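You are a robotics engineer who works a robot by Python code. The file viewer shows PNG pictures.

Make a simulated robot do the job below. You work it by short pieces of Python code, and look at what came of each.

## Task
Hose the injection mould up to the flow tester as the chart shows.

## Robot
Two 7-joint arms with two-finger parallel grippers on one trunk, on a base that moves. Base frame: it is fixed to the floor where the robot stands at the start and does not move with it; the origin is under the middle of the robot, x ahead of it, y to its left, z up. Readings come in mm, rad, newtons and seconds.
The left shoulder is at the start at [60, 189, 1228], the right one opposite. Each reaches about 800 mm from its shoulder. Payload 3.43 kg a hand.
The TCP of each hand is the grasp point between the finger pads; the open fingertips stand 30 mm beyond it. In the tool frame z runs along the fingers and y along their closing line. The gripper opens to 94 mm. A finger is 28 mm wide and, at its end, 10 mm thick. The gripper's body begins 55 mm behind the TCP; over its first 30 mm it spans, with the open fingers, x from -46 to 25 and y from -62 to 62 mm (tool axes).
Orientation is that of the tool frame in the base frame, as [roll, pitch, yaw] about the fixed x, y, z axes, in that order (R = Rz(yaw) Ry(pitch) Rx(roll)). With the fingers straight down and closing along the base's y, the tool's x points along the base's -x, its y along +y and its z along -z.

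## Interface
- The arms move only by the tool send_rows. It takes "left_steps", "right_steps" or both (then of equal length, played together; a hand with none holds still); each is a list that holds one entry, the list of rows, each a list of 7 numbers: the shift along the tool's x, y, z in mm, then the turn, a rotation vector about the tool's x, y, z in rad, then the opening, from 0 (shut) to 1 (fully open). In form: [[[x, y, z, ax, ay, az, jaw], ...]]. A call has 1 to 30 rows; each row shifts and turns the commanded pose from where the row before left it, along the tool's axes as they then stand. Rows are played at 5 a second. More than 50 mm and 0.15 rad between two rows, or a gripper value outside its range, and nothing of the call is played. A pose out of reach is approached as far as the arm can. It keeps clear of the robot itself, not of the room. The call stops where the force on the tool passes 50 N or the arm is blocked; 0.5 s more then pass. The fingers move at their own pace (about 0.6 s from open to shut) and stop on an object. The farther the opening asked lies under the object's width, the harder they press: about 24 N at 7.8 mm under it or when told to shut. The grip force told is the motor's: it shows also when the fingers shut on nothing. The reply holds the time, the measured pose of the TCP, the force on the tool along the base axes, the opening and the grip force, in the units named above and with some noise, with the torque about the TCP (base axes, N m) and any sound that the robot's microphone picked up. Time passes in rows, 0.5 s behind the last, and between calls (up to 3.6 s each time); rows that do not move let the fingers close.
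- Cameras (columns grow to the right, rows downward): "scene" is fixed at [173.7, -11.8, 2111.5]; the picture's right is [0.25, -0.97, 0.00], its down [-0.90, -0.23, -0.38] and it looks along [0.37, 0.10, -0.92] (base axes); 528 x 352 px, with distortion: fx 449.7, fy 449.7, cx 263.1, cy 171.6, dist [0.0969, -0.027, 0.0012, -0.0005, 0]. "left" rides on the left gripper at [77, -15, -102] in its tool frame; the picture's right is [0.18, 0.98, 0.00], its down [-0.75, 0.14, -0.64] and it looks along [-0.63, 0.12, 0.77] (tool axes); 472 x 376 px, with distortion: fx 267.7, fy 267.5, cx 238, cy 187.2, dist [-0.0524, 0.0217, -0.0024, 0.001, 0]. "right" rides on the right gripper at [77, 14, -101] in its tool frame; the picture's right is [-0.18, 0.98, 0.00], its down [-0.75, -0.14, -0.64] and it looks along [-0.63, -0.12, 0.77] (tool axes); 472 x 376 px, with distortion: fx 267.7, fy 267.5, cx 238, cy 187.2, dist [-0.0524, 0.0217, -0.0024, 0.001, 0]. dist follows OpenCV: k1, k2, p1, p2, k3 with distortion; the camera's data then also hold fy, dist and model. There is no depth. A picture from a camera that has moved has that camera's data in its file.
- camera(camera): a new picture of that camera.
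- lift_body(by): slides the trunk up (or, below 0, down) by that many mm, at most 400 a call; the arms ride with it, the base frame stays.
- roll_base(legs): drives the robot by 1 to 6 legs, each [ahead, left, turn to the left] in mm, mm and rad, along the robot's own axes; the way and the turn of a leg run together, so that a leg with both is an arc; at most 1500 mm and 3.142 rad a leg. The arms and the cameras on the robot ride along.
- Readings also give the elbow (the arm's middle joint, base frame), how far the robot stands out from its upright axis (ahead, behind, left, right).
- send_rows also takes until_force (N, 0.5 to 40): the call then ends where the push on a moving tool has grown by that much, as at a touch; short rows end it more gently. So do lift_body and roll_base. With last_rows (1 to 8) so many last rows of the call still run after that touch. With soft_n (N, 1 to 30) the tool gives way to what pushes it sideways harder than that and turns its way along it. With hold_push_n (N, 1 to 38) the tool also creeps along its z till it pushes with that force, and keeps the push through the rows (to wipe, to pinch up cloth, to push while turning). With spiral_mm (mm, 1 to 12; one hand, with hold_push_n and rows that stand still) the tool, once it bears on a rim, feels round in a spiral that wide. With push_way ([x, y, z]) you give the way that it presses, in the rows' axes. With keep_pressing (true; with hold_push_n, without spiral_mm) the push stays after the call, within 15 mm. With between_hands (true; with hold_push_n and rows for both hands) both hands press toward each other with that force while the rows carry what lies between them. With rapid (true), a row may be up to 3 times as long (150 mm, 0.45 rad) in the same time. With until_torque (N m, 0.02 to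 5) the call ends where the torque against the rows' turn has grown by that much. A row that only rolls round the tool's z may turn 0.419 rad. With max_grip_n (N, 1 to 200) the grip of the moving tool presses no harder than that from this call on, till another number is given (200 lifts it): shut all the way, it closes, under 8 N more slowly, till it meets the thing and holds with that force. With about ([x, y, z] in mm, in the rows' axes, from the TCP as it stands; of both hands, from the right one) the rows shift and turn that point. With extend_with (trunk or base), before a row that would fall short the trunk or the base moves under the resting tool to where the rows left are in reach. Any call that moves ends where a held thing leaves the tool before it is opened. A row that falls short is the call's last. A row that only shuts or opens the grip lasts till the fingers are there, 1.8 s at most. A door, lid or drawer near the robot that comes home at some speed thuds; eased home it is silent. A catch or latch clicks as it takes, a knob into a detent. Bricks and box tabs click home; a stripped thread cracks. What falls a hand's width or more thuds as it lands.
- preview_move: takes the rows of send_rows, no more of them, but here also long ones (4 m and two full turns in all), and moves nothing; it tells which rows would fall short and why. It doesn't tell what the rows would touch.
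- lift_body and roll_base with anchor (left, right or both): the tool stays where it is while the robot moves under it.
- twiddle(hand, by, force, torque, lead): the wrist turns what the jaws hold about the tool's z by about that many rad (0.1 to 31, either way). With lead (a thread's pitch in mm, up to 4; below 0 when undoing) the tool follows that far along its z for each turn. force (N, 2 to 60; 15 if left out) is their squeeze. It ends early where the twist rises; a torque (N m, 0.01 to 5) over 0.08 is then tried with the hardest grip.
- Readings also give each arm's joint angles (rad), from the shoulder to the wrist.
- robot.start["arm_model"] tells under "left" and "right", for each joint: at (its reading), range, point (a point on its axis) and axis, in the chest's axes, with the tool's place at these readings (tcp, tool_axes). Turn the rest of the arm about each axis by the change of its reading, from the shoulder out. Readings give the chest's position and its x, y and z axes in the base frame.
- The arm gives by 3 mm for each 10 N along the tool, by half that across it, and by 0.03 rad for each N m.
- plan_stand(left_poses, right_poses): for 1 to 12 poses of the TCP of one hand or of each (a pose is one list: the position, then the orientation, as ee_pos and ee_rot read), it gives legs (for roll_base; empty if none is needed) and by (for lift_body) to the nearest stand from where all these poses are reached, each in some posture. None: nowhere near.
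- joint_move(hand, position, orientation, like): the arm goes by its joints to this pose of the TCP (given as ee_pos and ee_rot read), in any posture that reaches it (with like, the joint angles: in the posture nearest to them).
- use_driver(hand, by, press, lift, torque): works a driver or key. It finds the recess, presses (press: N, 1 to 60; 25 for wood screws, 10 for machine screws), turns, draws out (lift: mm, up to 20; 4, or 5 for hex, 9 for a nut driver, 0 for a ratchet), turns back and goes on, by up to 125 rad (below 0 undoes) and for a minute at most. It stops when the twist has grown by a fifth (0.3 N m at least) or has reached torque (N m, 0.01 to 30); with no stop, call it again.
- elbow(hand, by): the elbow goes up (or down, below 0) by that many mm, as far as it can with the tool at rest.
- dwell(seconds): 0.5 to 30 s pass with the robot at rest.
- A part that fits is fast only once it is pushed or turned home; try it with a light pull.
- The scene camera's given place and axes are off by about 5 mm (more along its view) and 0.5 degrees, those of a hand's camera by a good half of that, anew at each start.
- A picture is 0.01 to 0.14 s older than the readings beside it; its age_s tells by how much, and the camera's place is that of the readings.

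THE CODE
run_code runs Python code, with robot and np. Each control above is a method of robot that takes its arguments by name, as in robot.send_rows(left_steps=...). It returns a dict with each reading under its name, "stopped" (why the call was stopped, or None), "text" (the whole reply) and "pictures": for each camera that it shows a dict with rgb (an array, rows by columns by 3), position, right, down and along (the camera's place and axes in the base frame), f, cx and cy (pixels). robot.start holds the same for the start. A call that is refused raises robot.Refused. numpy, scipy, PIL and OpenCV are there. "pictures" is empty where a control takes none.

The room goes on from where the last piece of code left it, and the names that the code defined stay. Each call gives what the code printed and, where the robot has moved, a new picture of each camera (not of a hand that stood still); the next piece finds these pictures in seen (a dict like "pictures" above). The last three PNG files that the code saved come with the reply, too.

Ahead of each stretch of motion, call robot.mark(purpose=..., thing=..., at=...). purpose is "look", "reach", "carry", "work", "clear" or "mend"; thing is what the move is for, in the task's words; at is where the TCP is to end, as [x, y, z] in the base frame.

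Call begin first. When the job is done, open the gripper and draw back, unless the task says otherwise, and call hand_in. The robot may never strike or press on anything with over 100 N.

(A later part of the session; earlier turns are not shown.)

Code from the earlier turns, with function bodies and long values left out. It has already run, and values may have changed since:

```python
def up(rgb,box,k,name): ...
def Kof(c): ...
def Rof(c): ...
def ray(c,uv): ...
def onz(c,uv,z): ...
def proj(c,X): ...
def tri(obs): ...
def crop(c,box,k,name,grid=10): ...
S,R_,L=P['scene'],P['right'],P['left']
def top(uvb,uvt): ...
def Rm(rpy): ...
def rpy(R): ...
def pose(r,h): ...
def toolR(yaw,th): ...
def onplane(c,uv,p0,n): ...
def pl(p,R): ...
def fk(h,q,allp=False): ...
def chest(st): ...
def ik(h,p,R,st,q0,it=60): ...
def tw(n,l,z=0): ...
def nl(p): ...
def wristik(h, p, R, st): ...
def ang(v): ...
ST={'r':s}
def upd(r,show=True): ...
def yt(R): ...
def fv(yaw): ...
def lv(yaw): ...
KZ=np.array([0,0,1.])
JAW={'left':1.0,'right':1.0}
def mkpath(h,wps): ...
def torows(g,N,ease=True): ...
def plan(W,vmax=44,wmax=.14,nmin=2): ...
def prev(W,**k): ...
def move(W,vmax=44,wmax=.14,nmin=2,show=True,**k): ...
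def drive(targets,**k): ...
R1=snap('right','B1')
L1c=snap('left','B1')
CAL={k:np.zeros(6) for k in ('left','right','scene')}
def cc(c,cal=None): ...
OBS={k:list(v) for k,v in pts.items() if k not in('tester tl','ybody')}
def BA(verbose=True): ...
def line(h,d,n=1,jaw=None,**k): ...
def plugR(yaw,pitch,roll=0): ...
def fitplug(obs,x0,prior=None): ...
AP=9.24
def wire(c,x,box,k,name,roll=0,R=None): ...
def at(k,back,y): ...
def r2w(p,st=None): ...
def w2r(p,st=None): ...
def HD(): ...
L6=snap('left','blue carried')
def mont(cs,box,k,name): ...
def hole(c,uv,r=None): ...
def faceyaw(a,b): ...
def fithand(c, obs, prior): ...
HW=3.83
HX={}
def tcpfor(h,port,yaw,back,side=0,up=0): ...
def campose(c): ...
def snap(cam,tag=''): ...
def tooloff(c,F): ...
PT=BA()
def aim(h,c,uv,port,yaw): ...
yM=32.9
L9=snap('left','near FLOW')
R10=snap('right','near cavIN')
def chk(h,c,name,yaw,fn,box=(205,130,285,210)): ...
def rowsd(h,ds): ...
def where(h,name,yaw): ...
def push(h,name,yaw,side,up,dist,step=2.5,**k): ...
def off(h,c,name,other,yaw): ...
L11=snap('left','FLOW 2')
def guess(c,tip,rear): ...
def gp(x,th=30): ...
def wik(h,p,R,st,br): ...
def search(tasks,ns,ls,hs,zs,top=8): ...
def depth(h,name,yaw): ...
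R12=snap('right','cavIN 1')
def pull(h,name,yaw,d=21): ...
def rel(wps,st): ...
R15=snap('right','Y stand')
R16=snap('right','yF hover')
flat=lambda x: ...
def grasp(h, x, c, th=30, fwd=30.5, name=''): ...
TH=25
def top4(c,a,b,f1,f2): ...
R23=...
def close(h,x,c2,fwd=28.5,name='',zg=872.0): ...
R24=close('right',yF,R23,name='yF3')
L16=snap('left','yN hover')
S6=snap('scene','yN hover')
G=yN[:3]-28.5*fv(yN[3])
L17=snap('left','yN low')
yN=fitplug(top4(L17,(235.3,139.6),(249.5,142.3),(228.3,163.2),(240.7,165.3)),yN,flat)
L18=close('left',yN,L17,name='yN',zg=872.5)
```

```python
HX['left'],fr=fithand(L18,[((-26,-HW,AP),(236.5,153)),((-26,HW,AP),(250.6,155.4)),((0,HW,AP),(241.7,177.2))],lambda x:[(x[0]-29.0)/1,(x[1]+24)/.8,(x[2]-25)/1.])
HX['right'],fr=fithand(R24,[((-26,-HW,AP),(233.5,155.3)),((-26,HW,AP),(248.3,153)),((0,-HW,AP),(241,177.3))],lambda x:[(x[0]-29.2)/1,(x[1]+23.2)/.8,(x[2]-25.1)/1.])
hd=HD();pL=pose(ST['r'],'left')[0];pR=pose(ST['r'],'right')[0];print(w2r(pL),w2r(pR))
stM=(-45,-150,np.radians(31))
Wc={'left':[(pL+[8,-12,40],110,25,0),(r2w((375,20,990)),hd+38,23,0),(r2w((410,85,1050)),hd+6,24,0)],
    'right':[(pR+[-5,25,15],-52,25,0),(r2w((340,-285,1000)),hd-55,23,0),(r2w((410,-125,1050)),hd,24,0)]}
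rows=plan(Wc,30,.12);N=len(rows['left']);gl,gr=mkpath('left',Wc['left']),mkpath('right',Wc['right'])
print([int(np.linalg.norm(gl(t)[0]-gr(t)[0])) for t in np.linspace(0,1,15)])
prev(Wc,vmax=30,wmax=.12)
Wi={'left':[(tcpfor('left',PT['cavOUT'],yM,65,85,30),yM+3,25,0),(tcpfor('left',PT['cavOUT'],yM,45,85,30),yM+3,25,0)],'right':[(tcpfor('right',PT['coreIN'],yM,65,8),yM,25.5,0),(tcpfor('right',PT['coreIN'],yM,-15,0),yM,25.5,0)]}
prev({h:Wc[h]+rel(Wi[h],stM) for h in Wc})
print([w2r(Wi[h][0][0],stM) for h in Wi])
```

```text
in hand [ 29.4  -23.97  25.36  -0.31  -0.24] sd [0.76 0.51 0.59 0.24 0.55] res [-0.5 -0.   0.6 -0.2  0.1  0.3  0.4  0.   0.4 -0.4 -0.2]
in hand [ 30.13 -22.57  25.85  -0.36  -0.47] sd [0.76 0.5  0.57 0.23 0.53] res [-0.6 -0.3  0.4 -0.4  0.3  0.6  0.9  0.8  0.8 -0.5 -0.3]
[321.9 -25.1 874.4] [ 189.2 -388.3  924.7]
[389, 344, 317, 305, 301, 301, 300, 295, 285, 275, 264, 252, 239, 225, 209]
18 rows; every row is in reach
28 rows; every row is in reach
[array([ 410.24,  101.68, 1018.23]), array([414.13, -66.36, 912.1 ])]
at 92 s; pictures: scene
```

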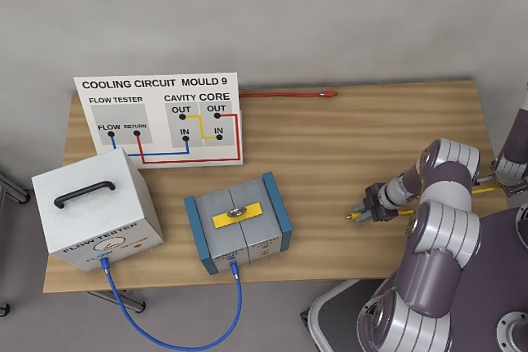

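```python
Wc={'left':[(pL+[8,-12,40],110,25,0),(r2w((375,15,990)),hd+38,23,0),(r2w((410,70,1060)),hd+6,24,0)],
    'right':[(pR+[-5,25,15],-52,25,0),(r2w((340,-290,1000)),hd-55,23,0),(r2w((410,-140,1060)),hd,24,0)]}
robot.mark(purpose='carry',thing='yellow hose',at=[float(x) for x in Wi['right'][0][0]])
r=move(Wc,vmax=30,wmax=.12)
if not r['stopped']:
    r=drive([(50,-450,37),(stM[0]-15,stM[1]+15,31)])
L19=snap('left','y front');R26=snap('right','y front');S8=snap('scene','y front')
mont([L18,L19,R24,R26],(215,105,275,185),6,'a.png')
```

```text
t 95.9 stopped None
  left [ 610.3  -57.8 1057.9] yaw 51.2 tilt 24.1 roll -0.0 F [0.3, -0.3, -0.9] T [0.04, 0.01, 0.01] w 17.4 g 23.8 q [-0.44  0.21  1.    1.67 -2.04  0.24  2.56]
  right [ 759.3 -208.3 1059. ] yaw 45.3 tilt 24.0 roll 0.1 F [-0.6, 0.4, -1.8] T [-0.01, -0.02, 0.01] w 17.3 g 24.2 q [-0.18  0.76  0.05  2.37  0.16 -0.46  0.02]
  base [370.2, -400.3, 0.79] chest [370.9, -401.6, 1320.2]
   ["left joints allow a turn about the tool's z of: [6.109, -1.571]", "right joints allow a turn about the tool's z of: [2.967, -2.967]", 'stops so far: 1']
legs [[-274.1, 173.34, -0.14], [84.99, 322.81, -0.1]]
t 100.3 stopped None
  left [ 256.8  138.3 1057. ] yaw 36.8 tilt 23.8 roll -0.4 F [0.2, 0.1, -0.2] T [0.03, 0.03, -0.01] w 17.4 g 24.6 q [-0.43  0.2   1.01  1.67 -2.05  0.23  2.56]
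  right [ 366.3  -44.5 1059.3] yaw 30.8 tilt 23.9 roll 0.1 F [-0.1, 0.8, -0.8] T [-0.04, -0.03, 0.01] w 17.3 g 23.9 q [-0.18  0.76  0.05  2.37  0.16 -0.46  0.02]
  base [-57.4, -135.3, 0.537] chest [-57.7, -133.8, 1321.0]
   ['stops so far: 1']
at 100 s; pictures: scene, right, left, a.png
```

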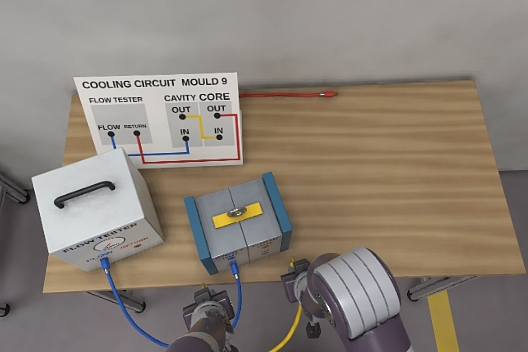

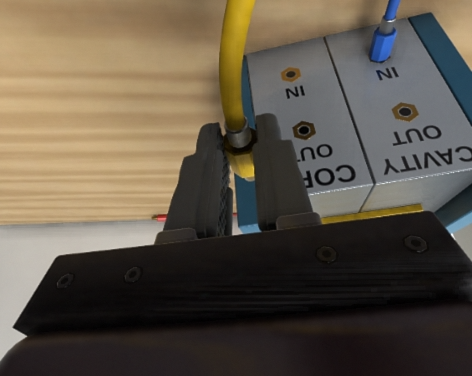

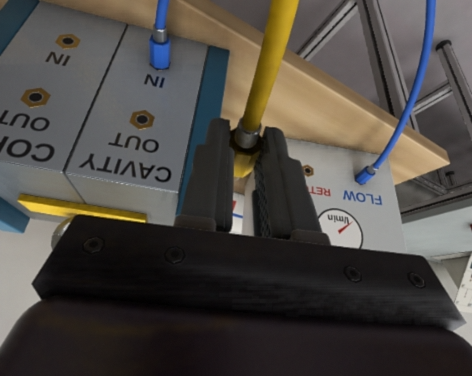

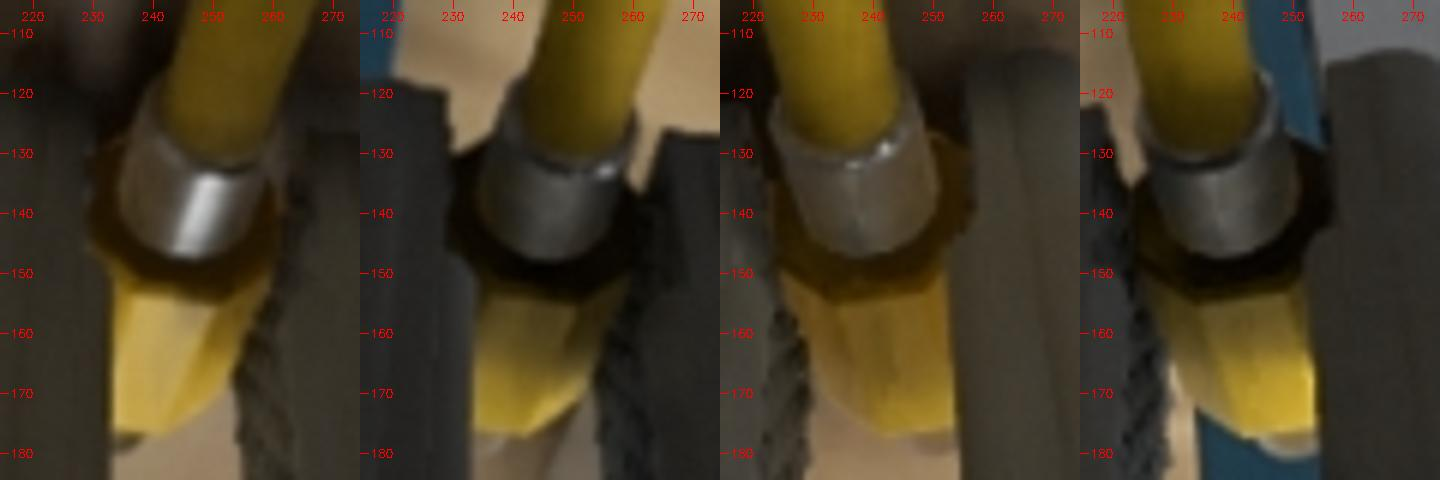

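```python
def addobs(c,names):
    for k in names: OBS[k].append((c,hole(c,proj(cc(c),PT[k]))))
addobs(R26,['coreIN','coreOUT','cavOUT']);addobs(L19,['coreIN','coreOUT','cavOUT']);addobs(R10,['coreIN']);addobs(R12,['coreIN']);addobs(L9,['RET']);addobs(L11,['RET'])
PT=BA(False)
for k in ('FLOW','RET','coreIN','coreOUT','cavIN','cavOUT'):print(k,PT[k],[np.round(proj(cc(c),PT[k])-uv,1).tolist() for c,uv in OBS[k]])
print(faceyaw('cavIN','coreIN'),faceyaw('cavOUT','coreOUT'),CAL)
HX['left'],fr=fithand(L18,[((-26,-HW,AP),(236.5,153)),((-26,HW,AP),(250.6,155.4)),((0,HW,AP),(241.7,177.2))],lambda x:[(x[0]-29.0)/1,(x[1]+24)/.8,(x[2]-25)/1.])
HX['right'],fr=fithand(R24,[((-26,-HW,AP),(233.5,155.3)),((-26,HW,AP),(248.3,153)),((0,-HW,AP),(241,177.3))],lambda x:[(x[0]-29.2)/1,(x[1]+23.2)/.8,(x[2]-25.1)/1.])
tR=HX['right'][2]
Wi={'left':[(tcpfor('left',PT['cavOUT'],yM,65,90,25),yM+3,25,0)],'right':[(tcpfor('right',PT['coreIN'],yM,65,-12,45),yM,tR,0),(tcpfor('right',PT['coreIN'],yM,42,0,3),yM+.4,tR,0),(tcpfor('right',PT['coreIN'],yM,26,0),yM+.4,tR,0)]}
prev(Wi,vmax=25)
```

```text
[289.95  73.95] [[290.35, 73.95, 3.19], [290.36, 73.92, 3.38], [290.36, 73.92, 3.53]]
[303.52 130.47] [[303.53, 129.83, 3.86], [303.53, 129.82, 4.02], [303.53, 129.83, 4.15]]
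[404.32 111.76] [[404.72, 111.38, 4.39], [404.71, 111.38, 4.52], [404.71, 111.38, 4.63]]
[67.69 40.01] [[67.5, 40.56, 3.5], [67.49, 40.56, 3.71], [67.49, 40.56, 3.9]]
[36.74 96.96] [[35.12, 96.68, 4.61], [35.09, 96.7, 4.8], [35.08, 96.72, 4.97]]
[143.07 118.54] [[141.73, 118.97, 4.09], [141.74, 118.97, 4.29], [141.75, 118.97, 4.46]]
[122.59 189.41] [[122.51, 191.41, 5.66], [122.51, 191.39, 5.8], [122.52, 191.38, 5.92]]
[103.63 177.34] [[103.63, 177.45, 6.42], [103.62, 177.41, 6.58], [103.62, 177.39, 6.72]]
[100.82 146.78] [[101.1, 147.54, 6.48], [101.1, 147.53, 6.65], [101.1, 147.53, 6.8]]
[ 89.59 139.77] [[88.48, 139.18, 7.3], [88.5, 139.17, 7.48], [88.52, 139.17, 7.64]]
FLOW [308.95 459.53 899.49] [[-0.2, -0.0], [0.4, -0.7], [-0.6, 0.5], [-0.4, -0.2]]
RET [362.12 386.66 899.66] [[-0.1, 0.1], [0.1, -0.5], [-0.6, 0.5], [-0.1, -0.0], [-0.2, 0.2], [-0.6, -0.7], [0.7, 0.6]]
coreIN [428.27  51.05 890.09] [[-0.2, -0.0], [-0.3, 0.1], [-0.1, -0.4], [0.7, 0.9], [-0.2, 0.2], [-0.2, -0.3], [0.0, -1.4], [-0.1, 0.6]]
coreOUT [428.27  51.37 965.25] [[-0.2, 0.5], [-0.6, 0.4], [0.2, -0.2], [-0.0, 0.6], [0.3, 0.1]]
cavIN [379.24 126.77 889.4 ] [[0.1, -0.7], [-0.2, -1.0], [0.3, 0.3]]
cavOUT [379.31 127.25 965.23] [[0.3, -0.0], [0.1, -0.3], [-0.1, 0.5], [0.4, -0.2]]
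(np.float64(32.923853394435625), np.float64(90.20596548600106)) (np.float64(32.828104781824635), np.float64(90.30750796089156)) {'left': array([-1.02, -0.89,  0.18, -0.  ,  0.  , -0.  ]), 'right': array([-0.64, -0.16,  4.81,  0.  ,  0.  ,  0.  ]), 'scene': array([-1.12,  1.21, 11.71,  0.  , -0.  , -0.  ])}
in hand [ 29.4  -24.01  25.44  -0.3   -0.25] sd [0.76 0.51 0.58 0.24 0.55] res [-0.6 -0.1  0.6 -0.2  0.1  0.3  0.4 -0.   0.4 -0.4 -0.2]
in hand [ 30.13 -22.57  25.86  -0.38  -0.47] sd [0.76 0.5  0.57 0.23 0.53] res [-0.6 -0.3  0.4 -0.4  0.3  0.6  0.9  0.8  0.8 -0.5 -0.3]
10 rows; every row is in reach
at 100 s; pictures: scene
```

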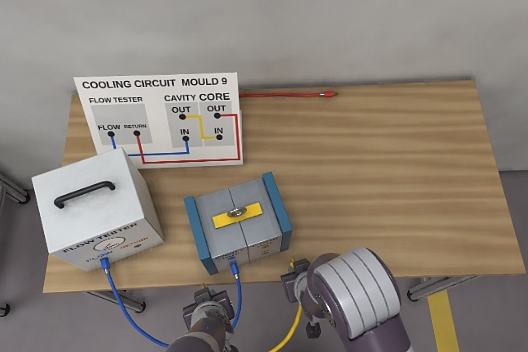

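```python
def sync(c):
    h=c['cam'];p,R=c['pose'];print(h,'reading minus picture',pose(ST['r'],h)[0]-p)
    ST['r']=dict(ST['r']);ST['r'][h+'_ee_pos']=list(p);ST['r'][h+'_ee_rot']=list(rpy(R))
sync(L19);sync(R26)
robot.mark(purpose='carry',thing='yellow hose to CORE IN',at=[float(x) for x in Wi['right'][-1][0]])
move(Wi,vmax=25)
R27=snap('right','near coreIN');d=chk('right',R27,'coreIN',yM,'a.png')
for k in ('coreOUT','cavOUT'): print(k,proj(cc(R27),PT[k]))
```

```text
left reading minus picture [-1.48 -2.33 -1.24]
right reading minus picture [ 0.58 -0.91  0.65]
t 102.8 stopped None
  left [ 250.9  149.4 1013.3] yaw 36.3 tilt 24.7 roll -0.0 F [-1.1, 0.2, 0.2] T [0.02, -0.03, -0.03] w 17.4 g 24.0 q [-0.4   0.19  1.3   1.42 -2.21  0.25  2.68]
  right [382.4  18.  912.7] yaw 33.1 tilt 25.7 roll 0.0 F [0.5, 0.6, 0.2] T [0.01, -0.01, 0.0] w 17.3 g 24.0 q [-0.29  1.25  0.11  1.88  0.2  -0.55  0.05]
  base [-57.4, -135.3, 0.537] chest [-57.2, -134.3, 1320.9]
   ["left joints allow a turn about the tool's z of: [6.109, -1.047]", "right joints allow a turn about the tool's z of: [2.967, -2.967]", 'stops so far: 1']
right port [428.27  51.05 890.09] tip [420.58  44.97 889.01] to go: fwd 9.8 left 0.9 up 1.1 plug yaw 32.6 pitch 0.0
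coreOUT [266.47 299.49]
cavOUT [431.69 282.55]
at 103 s; pictures: scene, right, left, a.png
```

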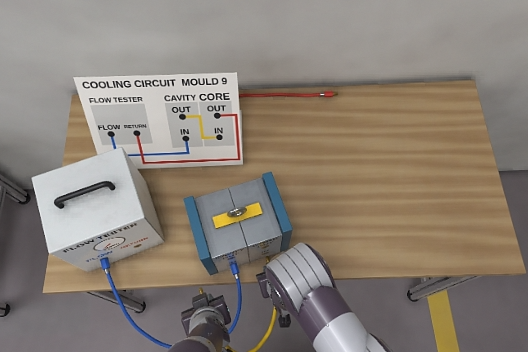

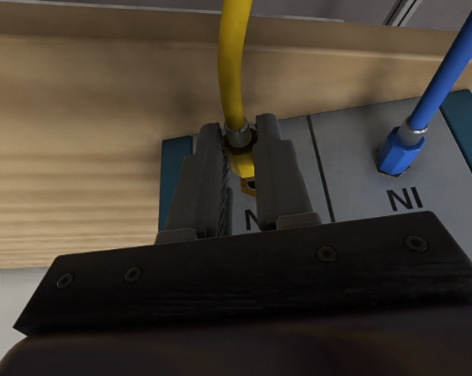

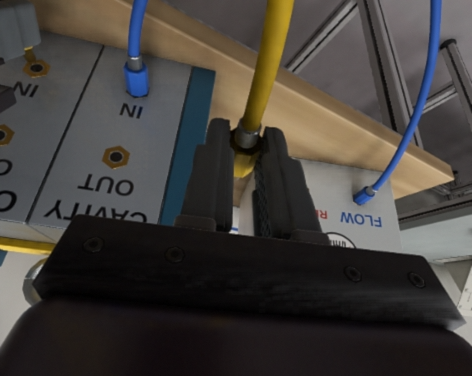

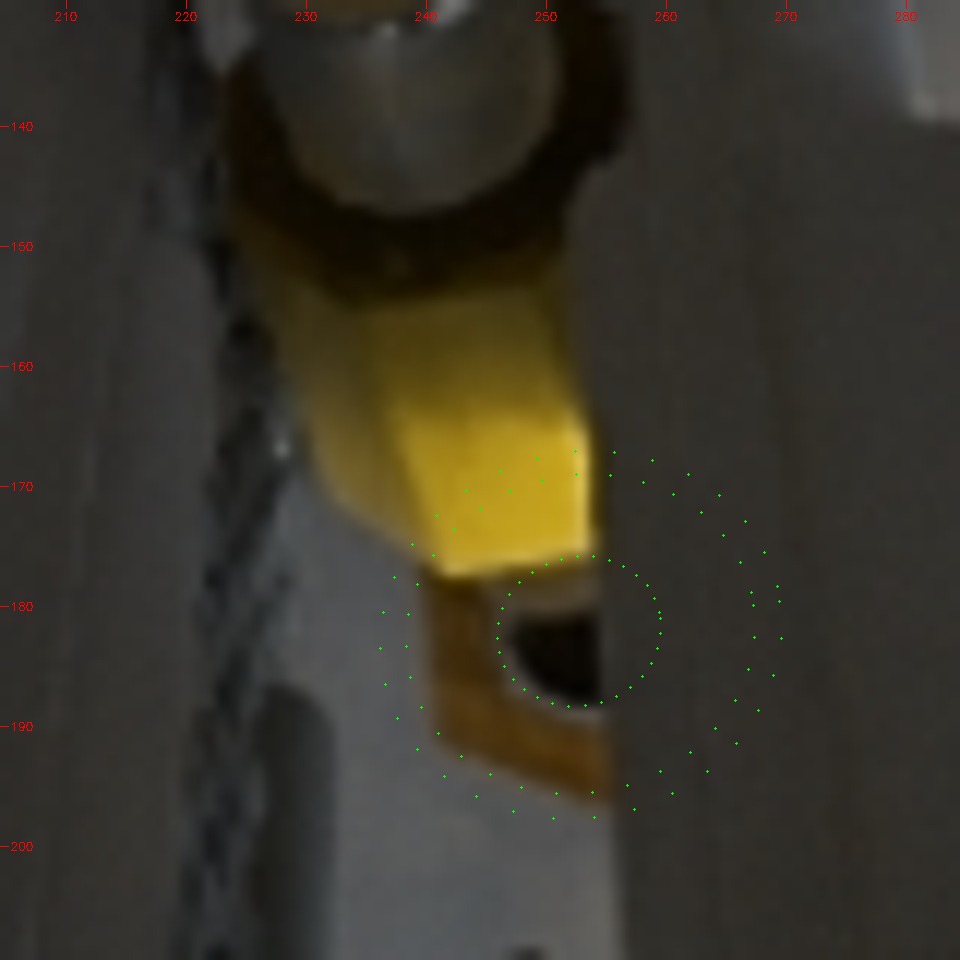

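```python
robot.mark(purpose='work',thing='yellow hose into CORE IN',at=[float(x) for x in tcpfor('right',PT['coreIN'],yM,0)])
r=push('right','coreIN',yM,1.4,1.0,20,until_force=9)
if depth('right','coreIN',yM)>-12.5 and (not r['stopped'] or 'force' in r['stopped']):
    r=push('right','coreIN',yM,0,0,24,step=2.,until_force=27)
R28=snap('right','coreIN 1');chk('right',R28,'coreIN',yM,'a.png',(200,105,290,195))
```

```text
t 104.7 stopped None
  left [ 250.8  149.8 1013.2] yaw 36.3 tilt 24.7 roll -0.0 F [-0.3, 0.0, -0.4] T [0.0, 0.01, 0.03] w 17.4 g 24.2 q [-0.39  0.19  1.3   1.42 -2.21  0.25  2.68]
  right [394.8  29.5 915. ] yaw 32.9 tilt 25.4 roll 0.0 F [-4.3, -5.6, 0.8] T [-0.1, 0.04, -0.13] w 17.3 g 24.8 q [-0.28  1.26  0.08  1.83  0.23 -0.47  0.02]
  base [-57.5, -135.4, 0.537] chest [-58.2, -135.2, 1321.3]
   ["right joints allow a turn about the tool's z of: [2.967, -2.967]", 'stops so far: 1']
  coreIN face rel port: fwd -9.8 left -0.3 up 2.1 | force fwd -6.7 left -2.4 up 0.8
t 107.5 stopped None
  left [ 248.9  147.7 1015.8] yaw 35.8 tilt 25.0 roll 0.1 F [-0.9, 0.0, -0.9] T [0.04, 0.02, 0.02] w 17.4 g 23.7 q [-0.39  0.18  1.31  1.42 -2.22  0.25  2.68]
  right [405.6  36.6 914.7] yaw 33.0 tilt 23.8 roll -0.1 F [-20.7, -12.6, 1.6] T [-0.32, 0.5, -0.06] w 17.7 g 23.9 q [-0.27  1.28  0.05  1.76  0.25 -0.37 -0.03]
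  base [-57.5, -135.4, 0.537] chest [-61.5, -137.5, 1320.5]
   ["right joints allow a turn about the tool's z of: [2.967, -2.967]", 'heard: snap', 'stops so far: 1']
  coreIN face rel port: fwd 2.4 left -0.2 up 1.0 | force fwd -24.2 left 0.7 up 1.6
right port [428.27  51.05 890.09] tip [443.7   61.97 890.52] to go: fwd -18.9 left -0.8 up -0.4 plug yaw 32.6 pitch -2.0
at 107 s; pictures: scene, right, left, a.png
```

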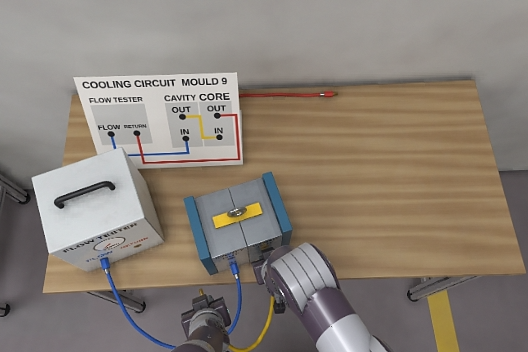

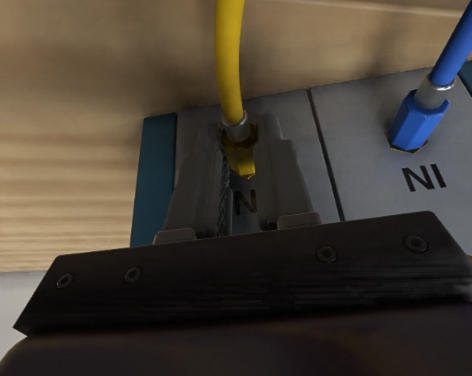

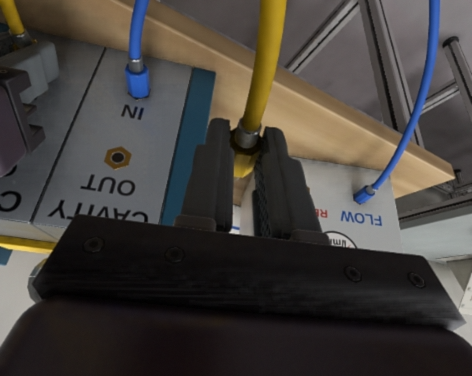

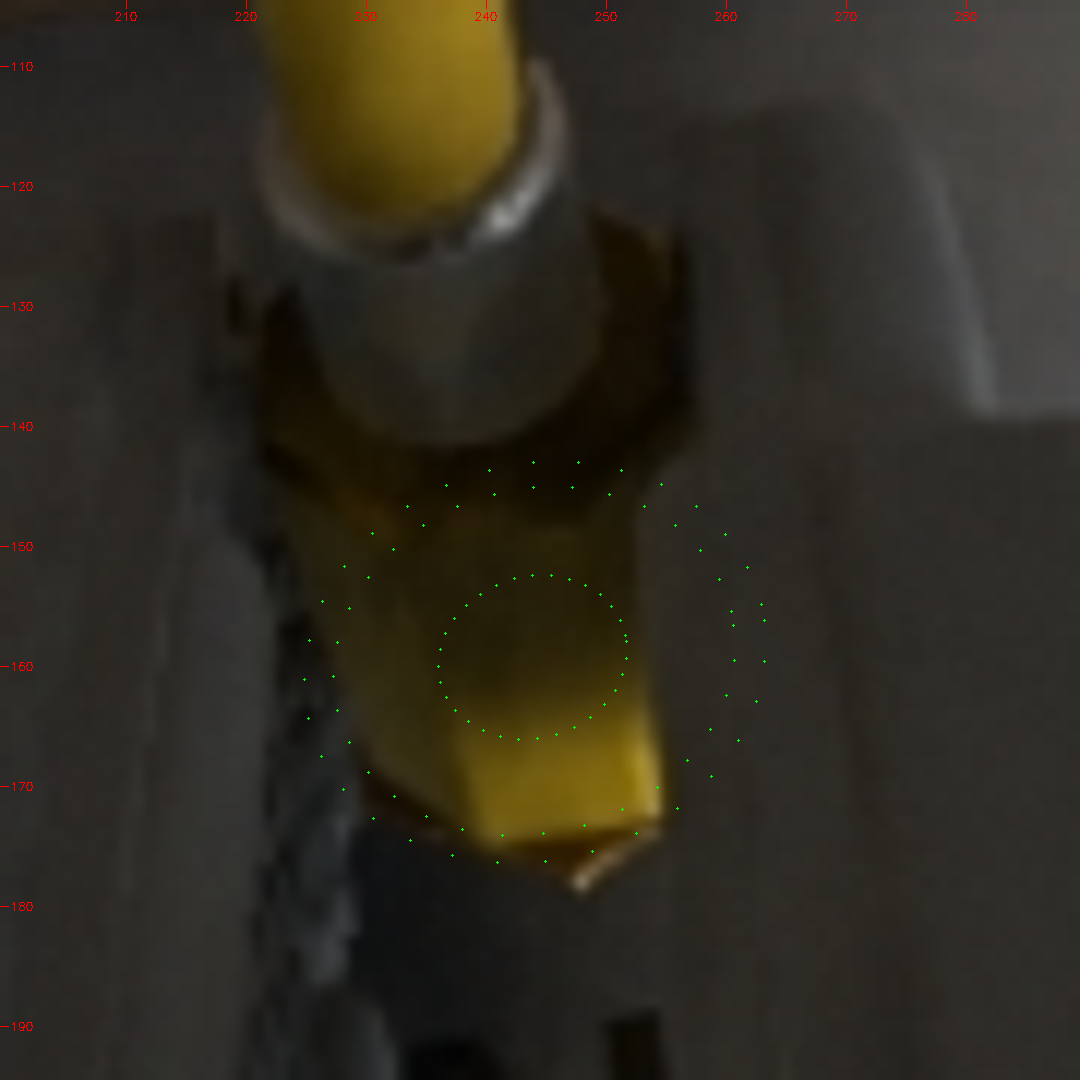

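```python
robot.mark(purpose='work',thing='yellow hose at CORE IN, light pull',at=[float(x) for x in pose(ST['r'],'right')[0]])
r=pull('right','coreIN',yM,21)
R29=snap('right','coreIN pull');mont([R28,R29],(205,105,285,195),8,'a.png')
```

```text
t 108.8 stopped None
  left [ 252.6  149.  1014.8] yaw 35.9 tilt 25.0 roll 0.1 F [0.1, -0.6, 0.7] T [0.03, 0.0, 0.02] w 17.4 g 23.9 q [-0.39  0.17  1.31  1.42 -2.23  0.25  2.69]
  right [405.3  35.7 913.1] yaw 33.0 tilt 26.2 roll 0.1 F [8.9, 2.8, -5.5] T [-0.08, -0.01, -0.11] w 17.6 g 24.3 q [-0.28  1.27  0.08  1.8   0.23 -0.46  0.01]
  base [-57.2, -135.2, 0.537] chest [-56.4, -134.6, 1321.0]
   ["right joints allow a turn about the tool's z of: [2.967, -2.967]", 'stops so far: 1']
  coreIN face rel port: fwd 2.6 left -0.7 up 0.6 | force fwd 9.0 left -2.5 up -5.5
at 109 s; pictures: scene, left, a.png
```

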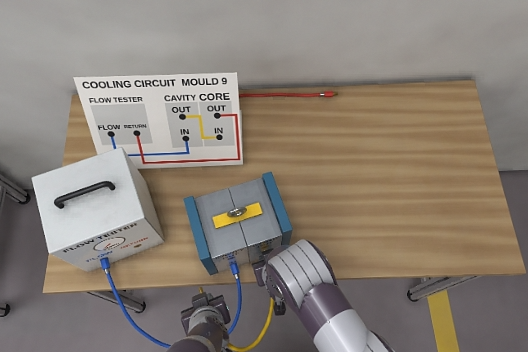

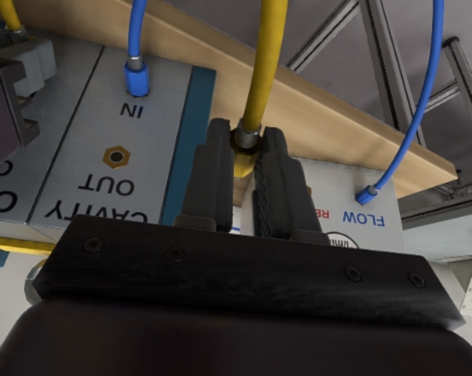

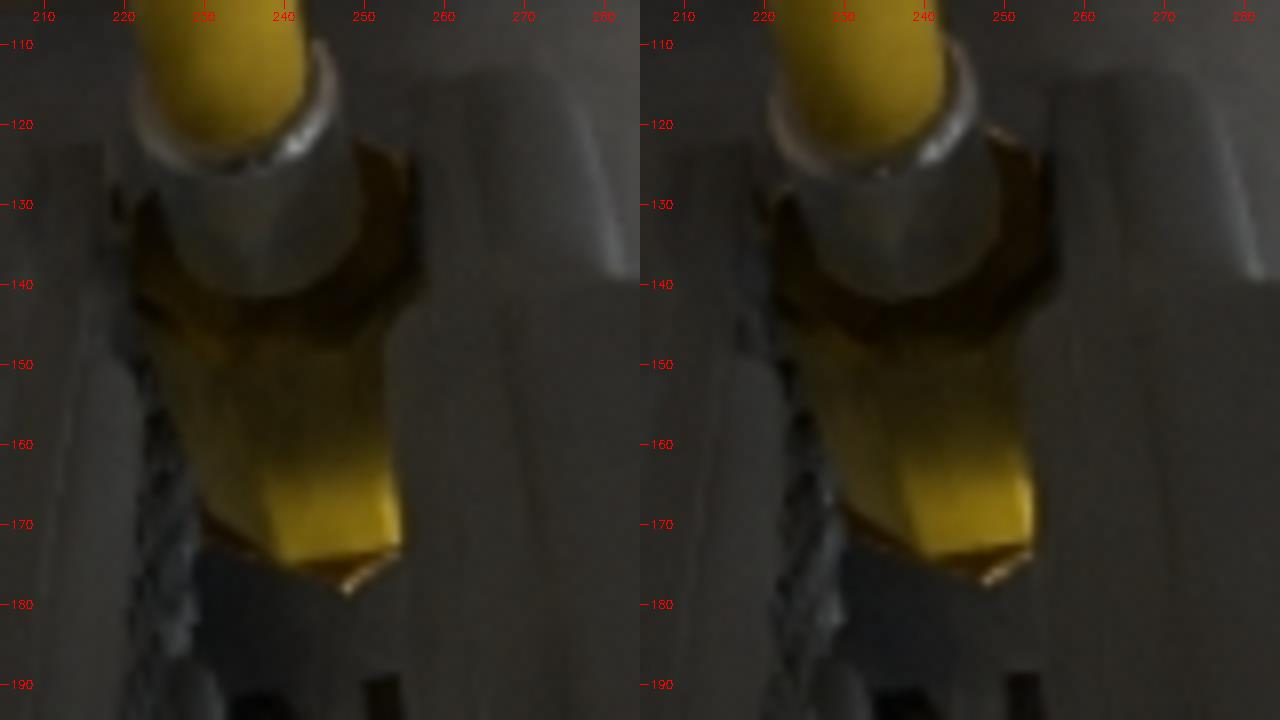

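```python
tL=HX['left'][2];hd=HD()
robot.mark(purpose='clear',thing='yellow hose at CORE IN',at=[float(x) for x in r2w((420,-270,1130))])
JAW['right']=.42
r=upd(robot.send_rows(right_steps=[rowsd('right',[2*fv(yM),np.zeros(3)])]),False)
pR=pose(ST['r'],'right')[0];print(ST['r']['right_grip_width'],ST['r']['right_ft_force'])
W={'right':[(pR-16*fv(yM)+KZ*45-4*lv(yM),yM-1,25,.42),(r2w((420,-270,1130)),hd-20,22,.42)],
   'left':[(tcpfor('left',PT['cavOUT'],yM,55,50,18),yM+2,tL,0),(tcpfor('left',PT['cavOUT'],yM,38,4,2),yM+.3,tL,0),(tcpfor('left',PT['cavOUT'],yM,26,0),yM+.3,tL,0)]}
r=prev({'right':W['right'],'left':W['left']+[(tcpfor('left',PT['cavOUT'],yM,-18,0),yM+.3,tL,0)]},vmax=28)
if 'every row is in reach' in r['text']:
    robot.mark(purpose='carry',thing='yellow hose to CAVITY OUT',at=[float(x) for x in W['left'][-1][0]])
    move(W,vmax=28)
    L20=snap('left','near cavOUT');d=off('left',L20,'cavOUT','coreOUT',yM);chk('left',L20,'cavOUT',yM,'a.png')
```

```text
39.6 [0.1, 0.3, 0.1]
15 rows; every row is in reach
t 113.0 stopped None
  left [332.5  98.5 989.3] yaw 33.3 tilt 25.3 roll 0.0 F [-1.1, -0.2, -1.5] T [-0.01, 0.03, -0.02] w 17.4 g 24.3 q [-0.56  0.6   0.92  1.32 -1.89  0.26  2.45]
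  right [ 439.7 -151.8 1129.9] yaw 10.5 tilt 21.8 roll -0.1 F [0.5, -0.4, -0.3] T [0.01, -0.02, -0.01] w 39.6 g 0.1 q [ 0.18  0.54 -0.    2.35  0.47 -0.15 -0.3 ]
  base [-57.4, -135.3, 0.537] chest [-56.8, -136.8, 1319.8]
   ["left joints allow a turn about the tool's z of: [5.934, -1.571]", "right joints allow a turn about the tool's z of: [5.585, -2.618]", 'stops so far: 1']
[ 94.97 162.81] [[95.34, 160.46, 6.3], [95.34, 160.48, 6.49], [95.35, 160.49, 6.65]]
coreOUT seen minus model: left -0.3 up -1.8
left port [379.46 127.02 963.46] tip [369.22 123.13 964.09] to go: fwd 10.7 left -2.3 up -0.6 plug yaw 33.1 pitch -0.1
left port [379.31 127.25 965.23] tip [369.22 123.13 964.09] to go: fwd 10.7 left -2.0 up 1.1 plug yaw 33.1 pitch -0.1
at 113 s; pictures: scene, right, left, a.png
```

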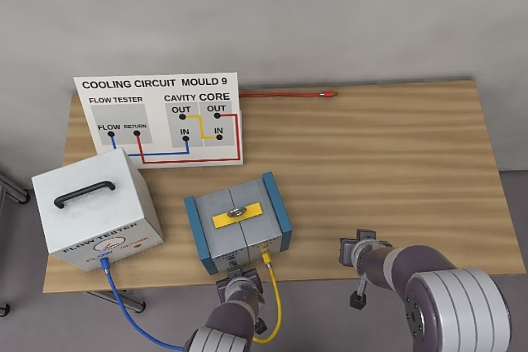

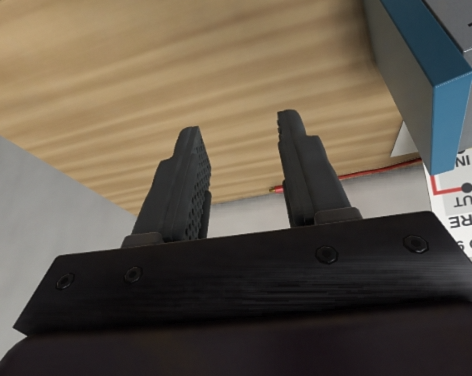

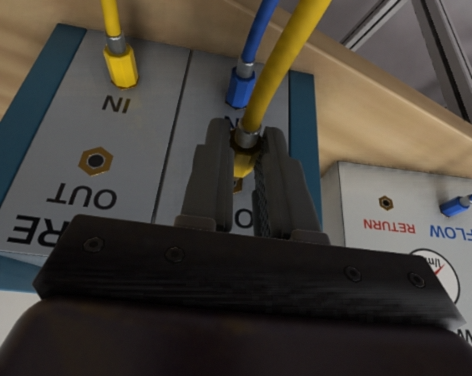

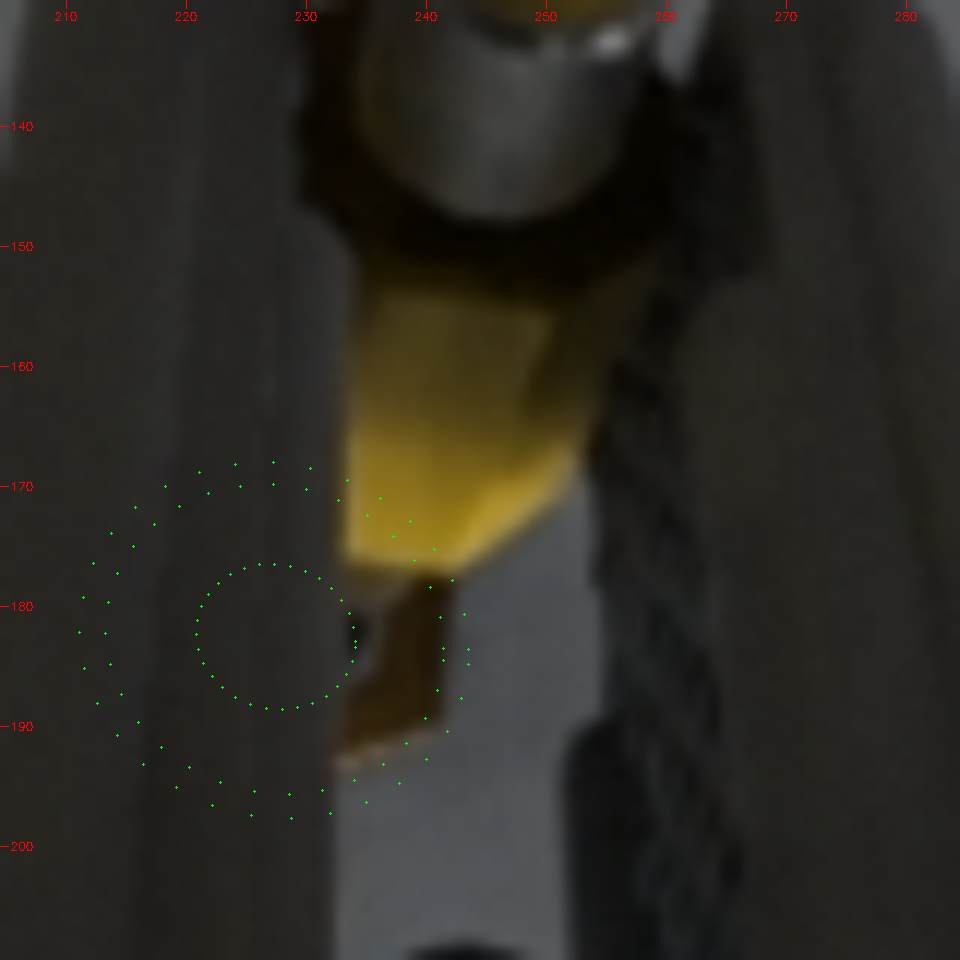

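```python
robot.mark(purpose='work',thing='yellow hose into CAVITY OUT',at=[float(x) for x in tcpfor('left',PT['cavOUT'],yM,0)])
r=push('left','cavOUT',yM,-1.5,-.5,21,until_force=9)
if depth('left','cavOUT',yM)>-12.5 and (not r['stopped'] or 'force' in r['stopped']):
    r=push('left','cavOUT',yM,0,0,24,step=2.,until_force=27)
L21=snap('left','cavOUT 1');chk('left',L21,'cavOUT',yM,'a.png',(200,105,290,195))
```

```text
t 115.1 stopped None
  left [348.1 106.1 989.3] yaw 33.1 tilt 25.0 roll -0.0 F [-5.1, -5.4, 1.0] T [-0.12, 0.06, -0.12] w 17.4 g 24.4 q [-0.53  0.69  0.8   1.34 -1.82  0.24  2.35]
  right [ 440.9 -153.2 1129.6] yaw 10.4 tilt 21.8 roll -0.2 F [0.0, 0.1, 0.3] T [0.02, 0.0, 0.02] w 39.6 g 0.1 q [ 0.18  0.55 -0.    2.35  0.48 -0.15 -0.31]
  base [-57.5, -135.4, 0.537] chest [-57.6, -136.2, 1321.8]
   ["left joints allow a turn about the tool's z of: [5.76, -1.745]", 'stops so far: 1']
  cavOUT face rel port: fwd -8.5 left -1.0 up -0.1 | force fwd -7.2 left -1.8 up 1.0
t 117.9 stopped None
  left [358.2 113.1 989.6] yaw 33.2 tilt 23.9 roll 0.1 F [-20.3, -14.8, 3.2] T [-0.34, 0.47, -0.12] w 17.7 g 24.0 q [-0.5   0.78  0.65  1.38 -1.71  0.21  2.22]
  right [ 437.2 -156.1 1131.4] yaw 10.3 tilt 22.2 roll -0.1 F [-0.4, 0.0, -0.4] T [0.02, 0.07, -0.01] w 39.6 g 0.0 q [ 0.18  0.55 -0.    2.35  0.48 -0.15 -0.31]
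  base [-57.5, -135.4, 0.537] chest [-61.6, -140.0, 1321.3]
   ["left joints allow a turn about the tool's z of: [5.585, -1.92]", 'heard: snap', 'stops so far: 1']
  cavOUT face rel port: fwd 3.4 left -0.5 up -0.4 | force fwd -25.1 left -1.4 up 3.2
left port [379.31 127.25 965.23] tip [396.38 137.21 963.52] to go: fwd -19.7 left 0.9 up 1.7 plug yaw 32.8 pitch -1.5
at 118 s; pictures: scene, right, left, a.png
```

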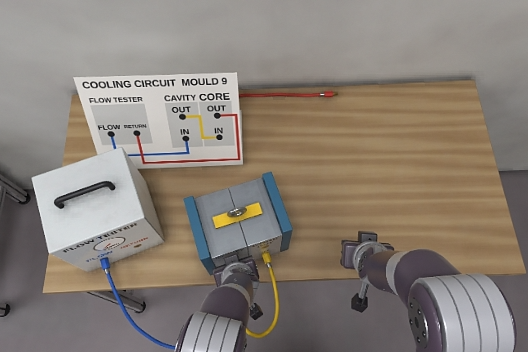

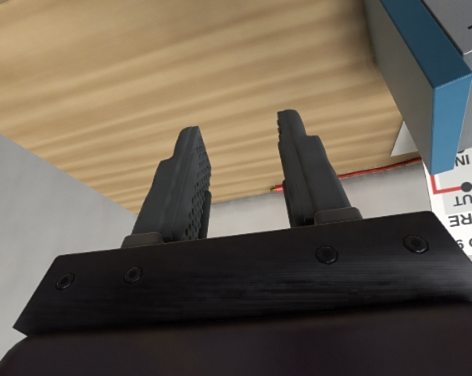

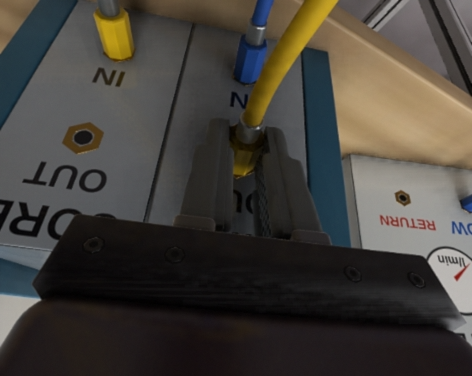

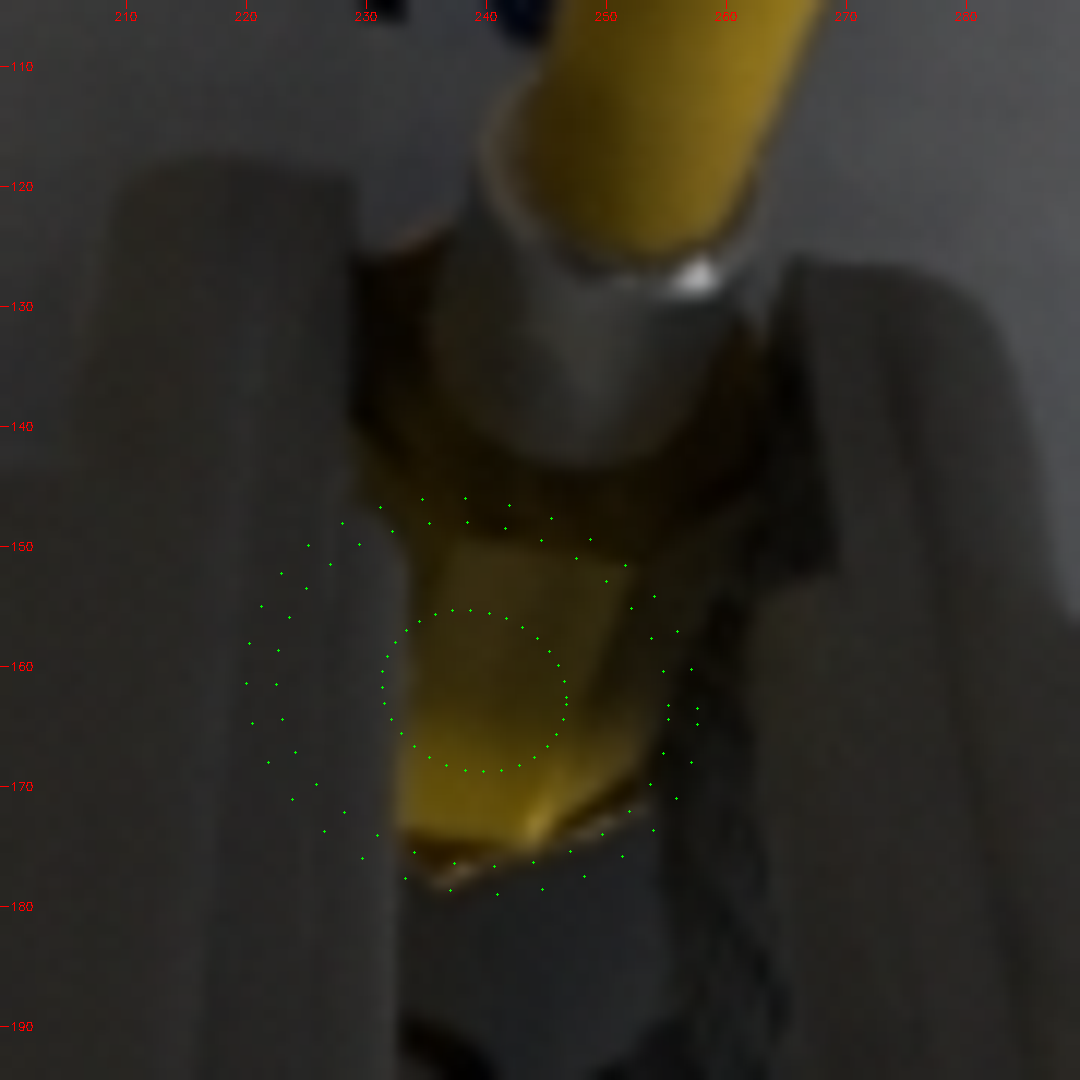

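```python
robot.mark(purpose='work',thing='yellow hose at CAVITY OUT, light pull',at=[float(x) for x in pose(ST['r'],'left')[0]])
r=pull('left','cavOUT',yM,20)
crop(R23,(190,165,472,225),5,'a.png');crop(R15,(340,65,472,215),7,'b.png');crop(R16,(130,80,472,190),4,'c.png')
```

```text
t 119.2 stopped None
  left [357.6 111.  989. ] yaw 33.5 tilt 25.6 roll -0.0 F [6.1, 7.6, -1.9] T [0.08, -0.03, 0.03] w 17.6 g 24.2 q [-0.52  0.7   0.79  1.32 -1.79  0.24  2.33]
  right [ 441.  -151.2 1130. ] yaw 10.5 tilt 21.9 roll -0.2 F [-0.4, 0.2, -0.2] T [-0.01, -0.01, -0.01] w 39.6 g 0.0 q [ 0.18  0.54 -0.    2.36  0.47 -0.15 -0.3 ]
  base [-57.2, -135.2, 0.537] chest [-55.5, -134.8, 1320.5]
   ["left joints allow a turn about the tool's z of: [5.76, -1.745]", 'stops so far: 1']
  cavOUT face rel port: fwd 2.4 left -1.9 up -0.1 | force fwd 9.2 left 3.1 up -1.9
at 119 s; pictures: scene, right, a.png, b.png, c.png
```

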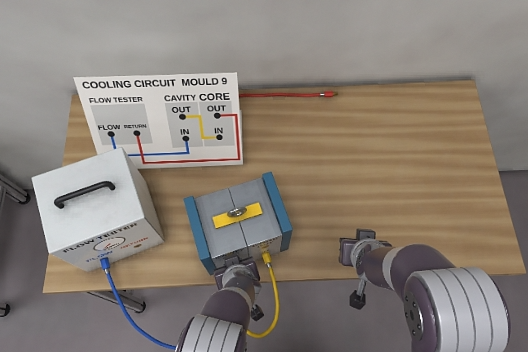

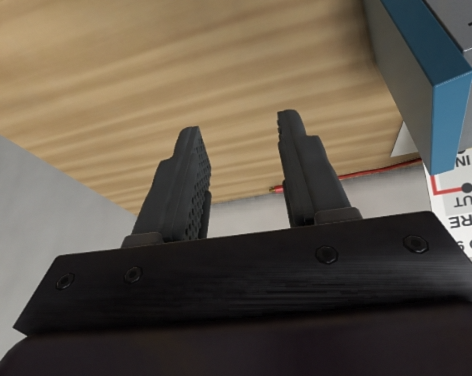

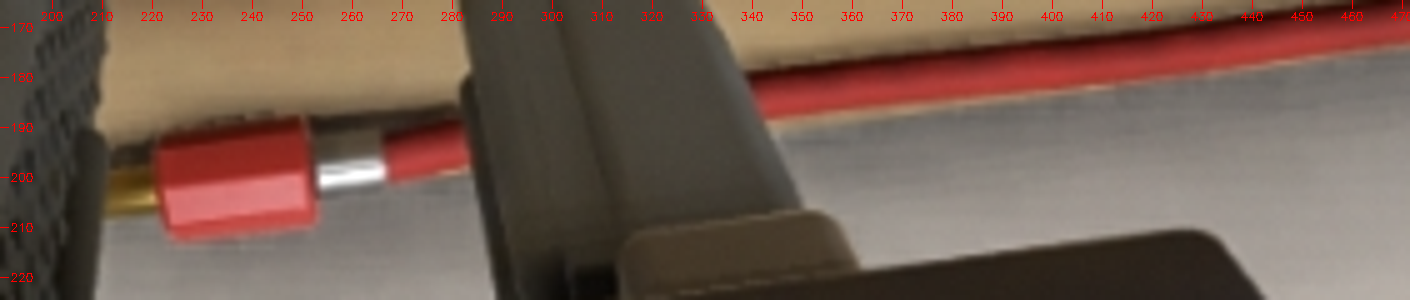

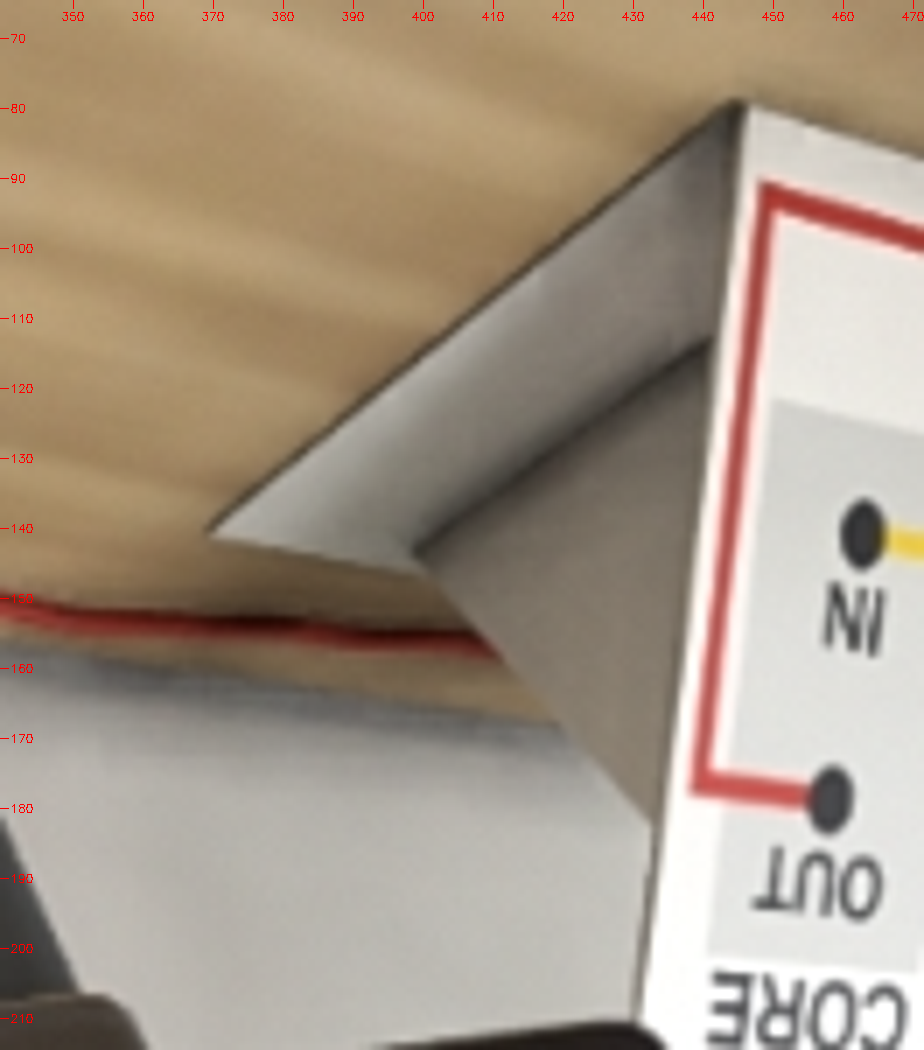

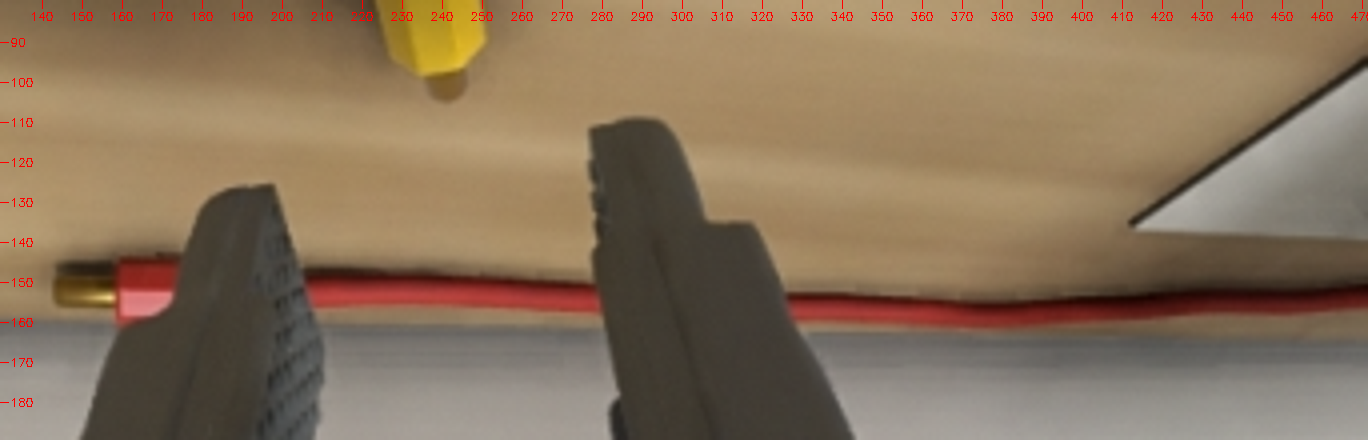

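```python
for c,uv in [(S,(497,131)),(S,(527,130)),(R1,(2,128)),(R1,(74,119))]: print('wall foot',nl(onz(cc(c),uv,0)))
for c,uv in [(R16,(145,160.5)),(R16,(330,161.5)),(R16,(470,163)),(R15,(345,156.5)),(R15,(420,168)),(S,(474,80)),(S,(240,88.5))]: print('table back',nl(onz(cc(c),uv,840.5)))
for c,uv in [(R16,(412,135.5)),(R15,(369.5,140.3)),(R15,(445,78.5)),(R15,(398.5,143.5))]: print('chart foot',nl(onz(cc(c),uv,842)))
for c,uv in [(R16,(240,152.5)),(R16,(380,158.5)),(R16,(468,154)),(R15,(410,157))]: print('hose',nl(onz(cc(c),uv,845.5)))
r1=fitplug([(R23,(0,0,0),(222.3,202.2)),(R23,(-26,0,0),(251.8,198.7)),(R23,(-38,0,0),(266.5,196.8)),(R16,(16,0,0),(143,152)),(R16,(0,0,0),(159,152.3)),(R15,(16,0,0),(240.5,134.5)),(R15,(-38,0,0),(266,138.5)),(S,(16,0,0),(337.3,93.5)),(S,(-38,0,0),(319.5,94))],[988,-30,850,-74,0],flat);print(nl(r1[:3]))
X,e=tri([(cc(S),(236.5,72)),(cc(L6),(344,246))]);print('chart top right',X,nl(X),e)
crop(L6,(300,30,472,260),5,'a.png');crop(L1c,(0,100,240,260),5,'b.png')
```

```text
wall foot [ 1194.08 -1305.32]
wall foot [ 1191.92 -1452.81]
wall foot [  981.49 -1814.96]
wall foot [  983.54 -1404.32]
table back [ 978.13 -337.65]
table back [974.53 -90.72]
table back [972.99 165.48]
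table back [977.84 -29.06]
table back [980.6  253.12]
table back [ 968.8  -778.44]
table back [977.36 -22.33]
chart foot [899.01 -22.55]
chart foot [900.22 -18.62]
chart foot [708.2  -19.83]
chart foot [893.24  68.41]
hose [ 944.47 -226.75]
hose [953.29 -26.37]
hose [934.59 109.83]
hose [932.55 152.55]
plug [990.17 -29.4  850.48 -73.08  -0.43] sd [0.79 0.27 0.38 1.54 0.61] res [ 1.1  0.  -0.3 -0.1 -2.6  0.4  2.3  0.1  1.1  0.2  1.3 -1.7 -3.  -2.3 -0.7 -0.5  1.  -0.2  1.4 -0.6]
[ 938.31 -317.61]
chart top right [ 832.12  236.38 1082.64] [864.87 -17.24] [array([-1.7,  2.7]), array([-5. ,  3.1])]
at 119 s; pictures: a.png, b.png
```

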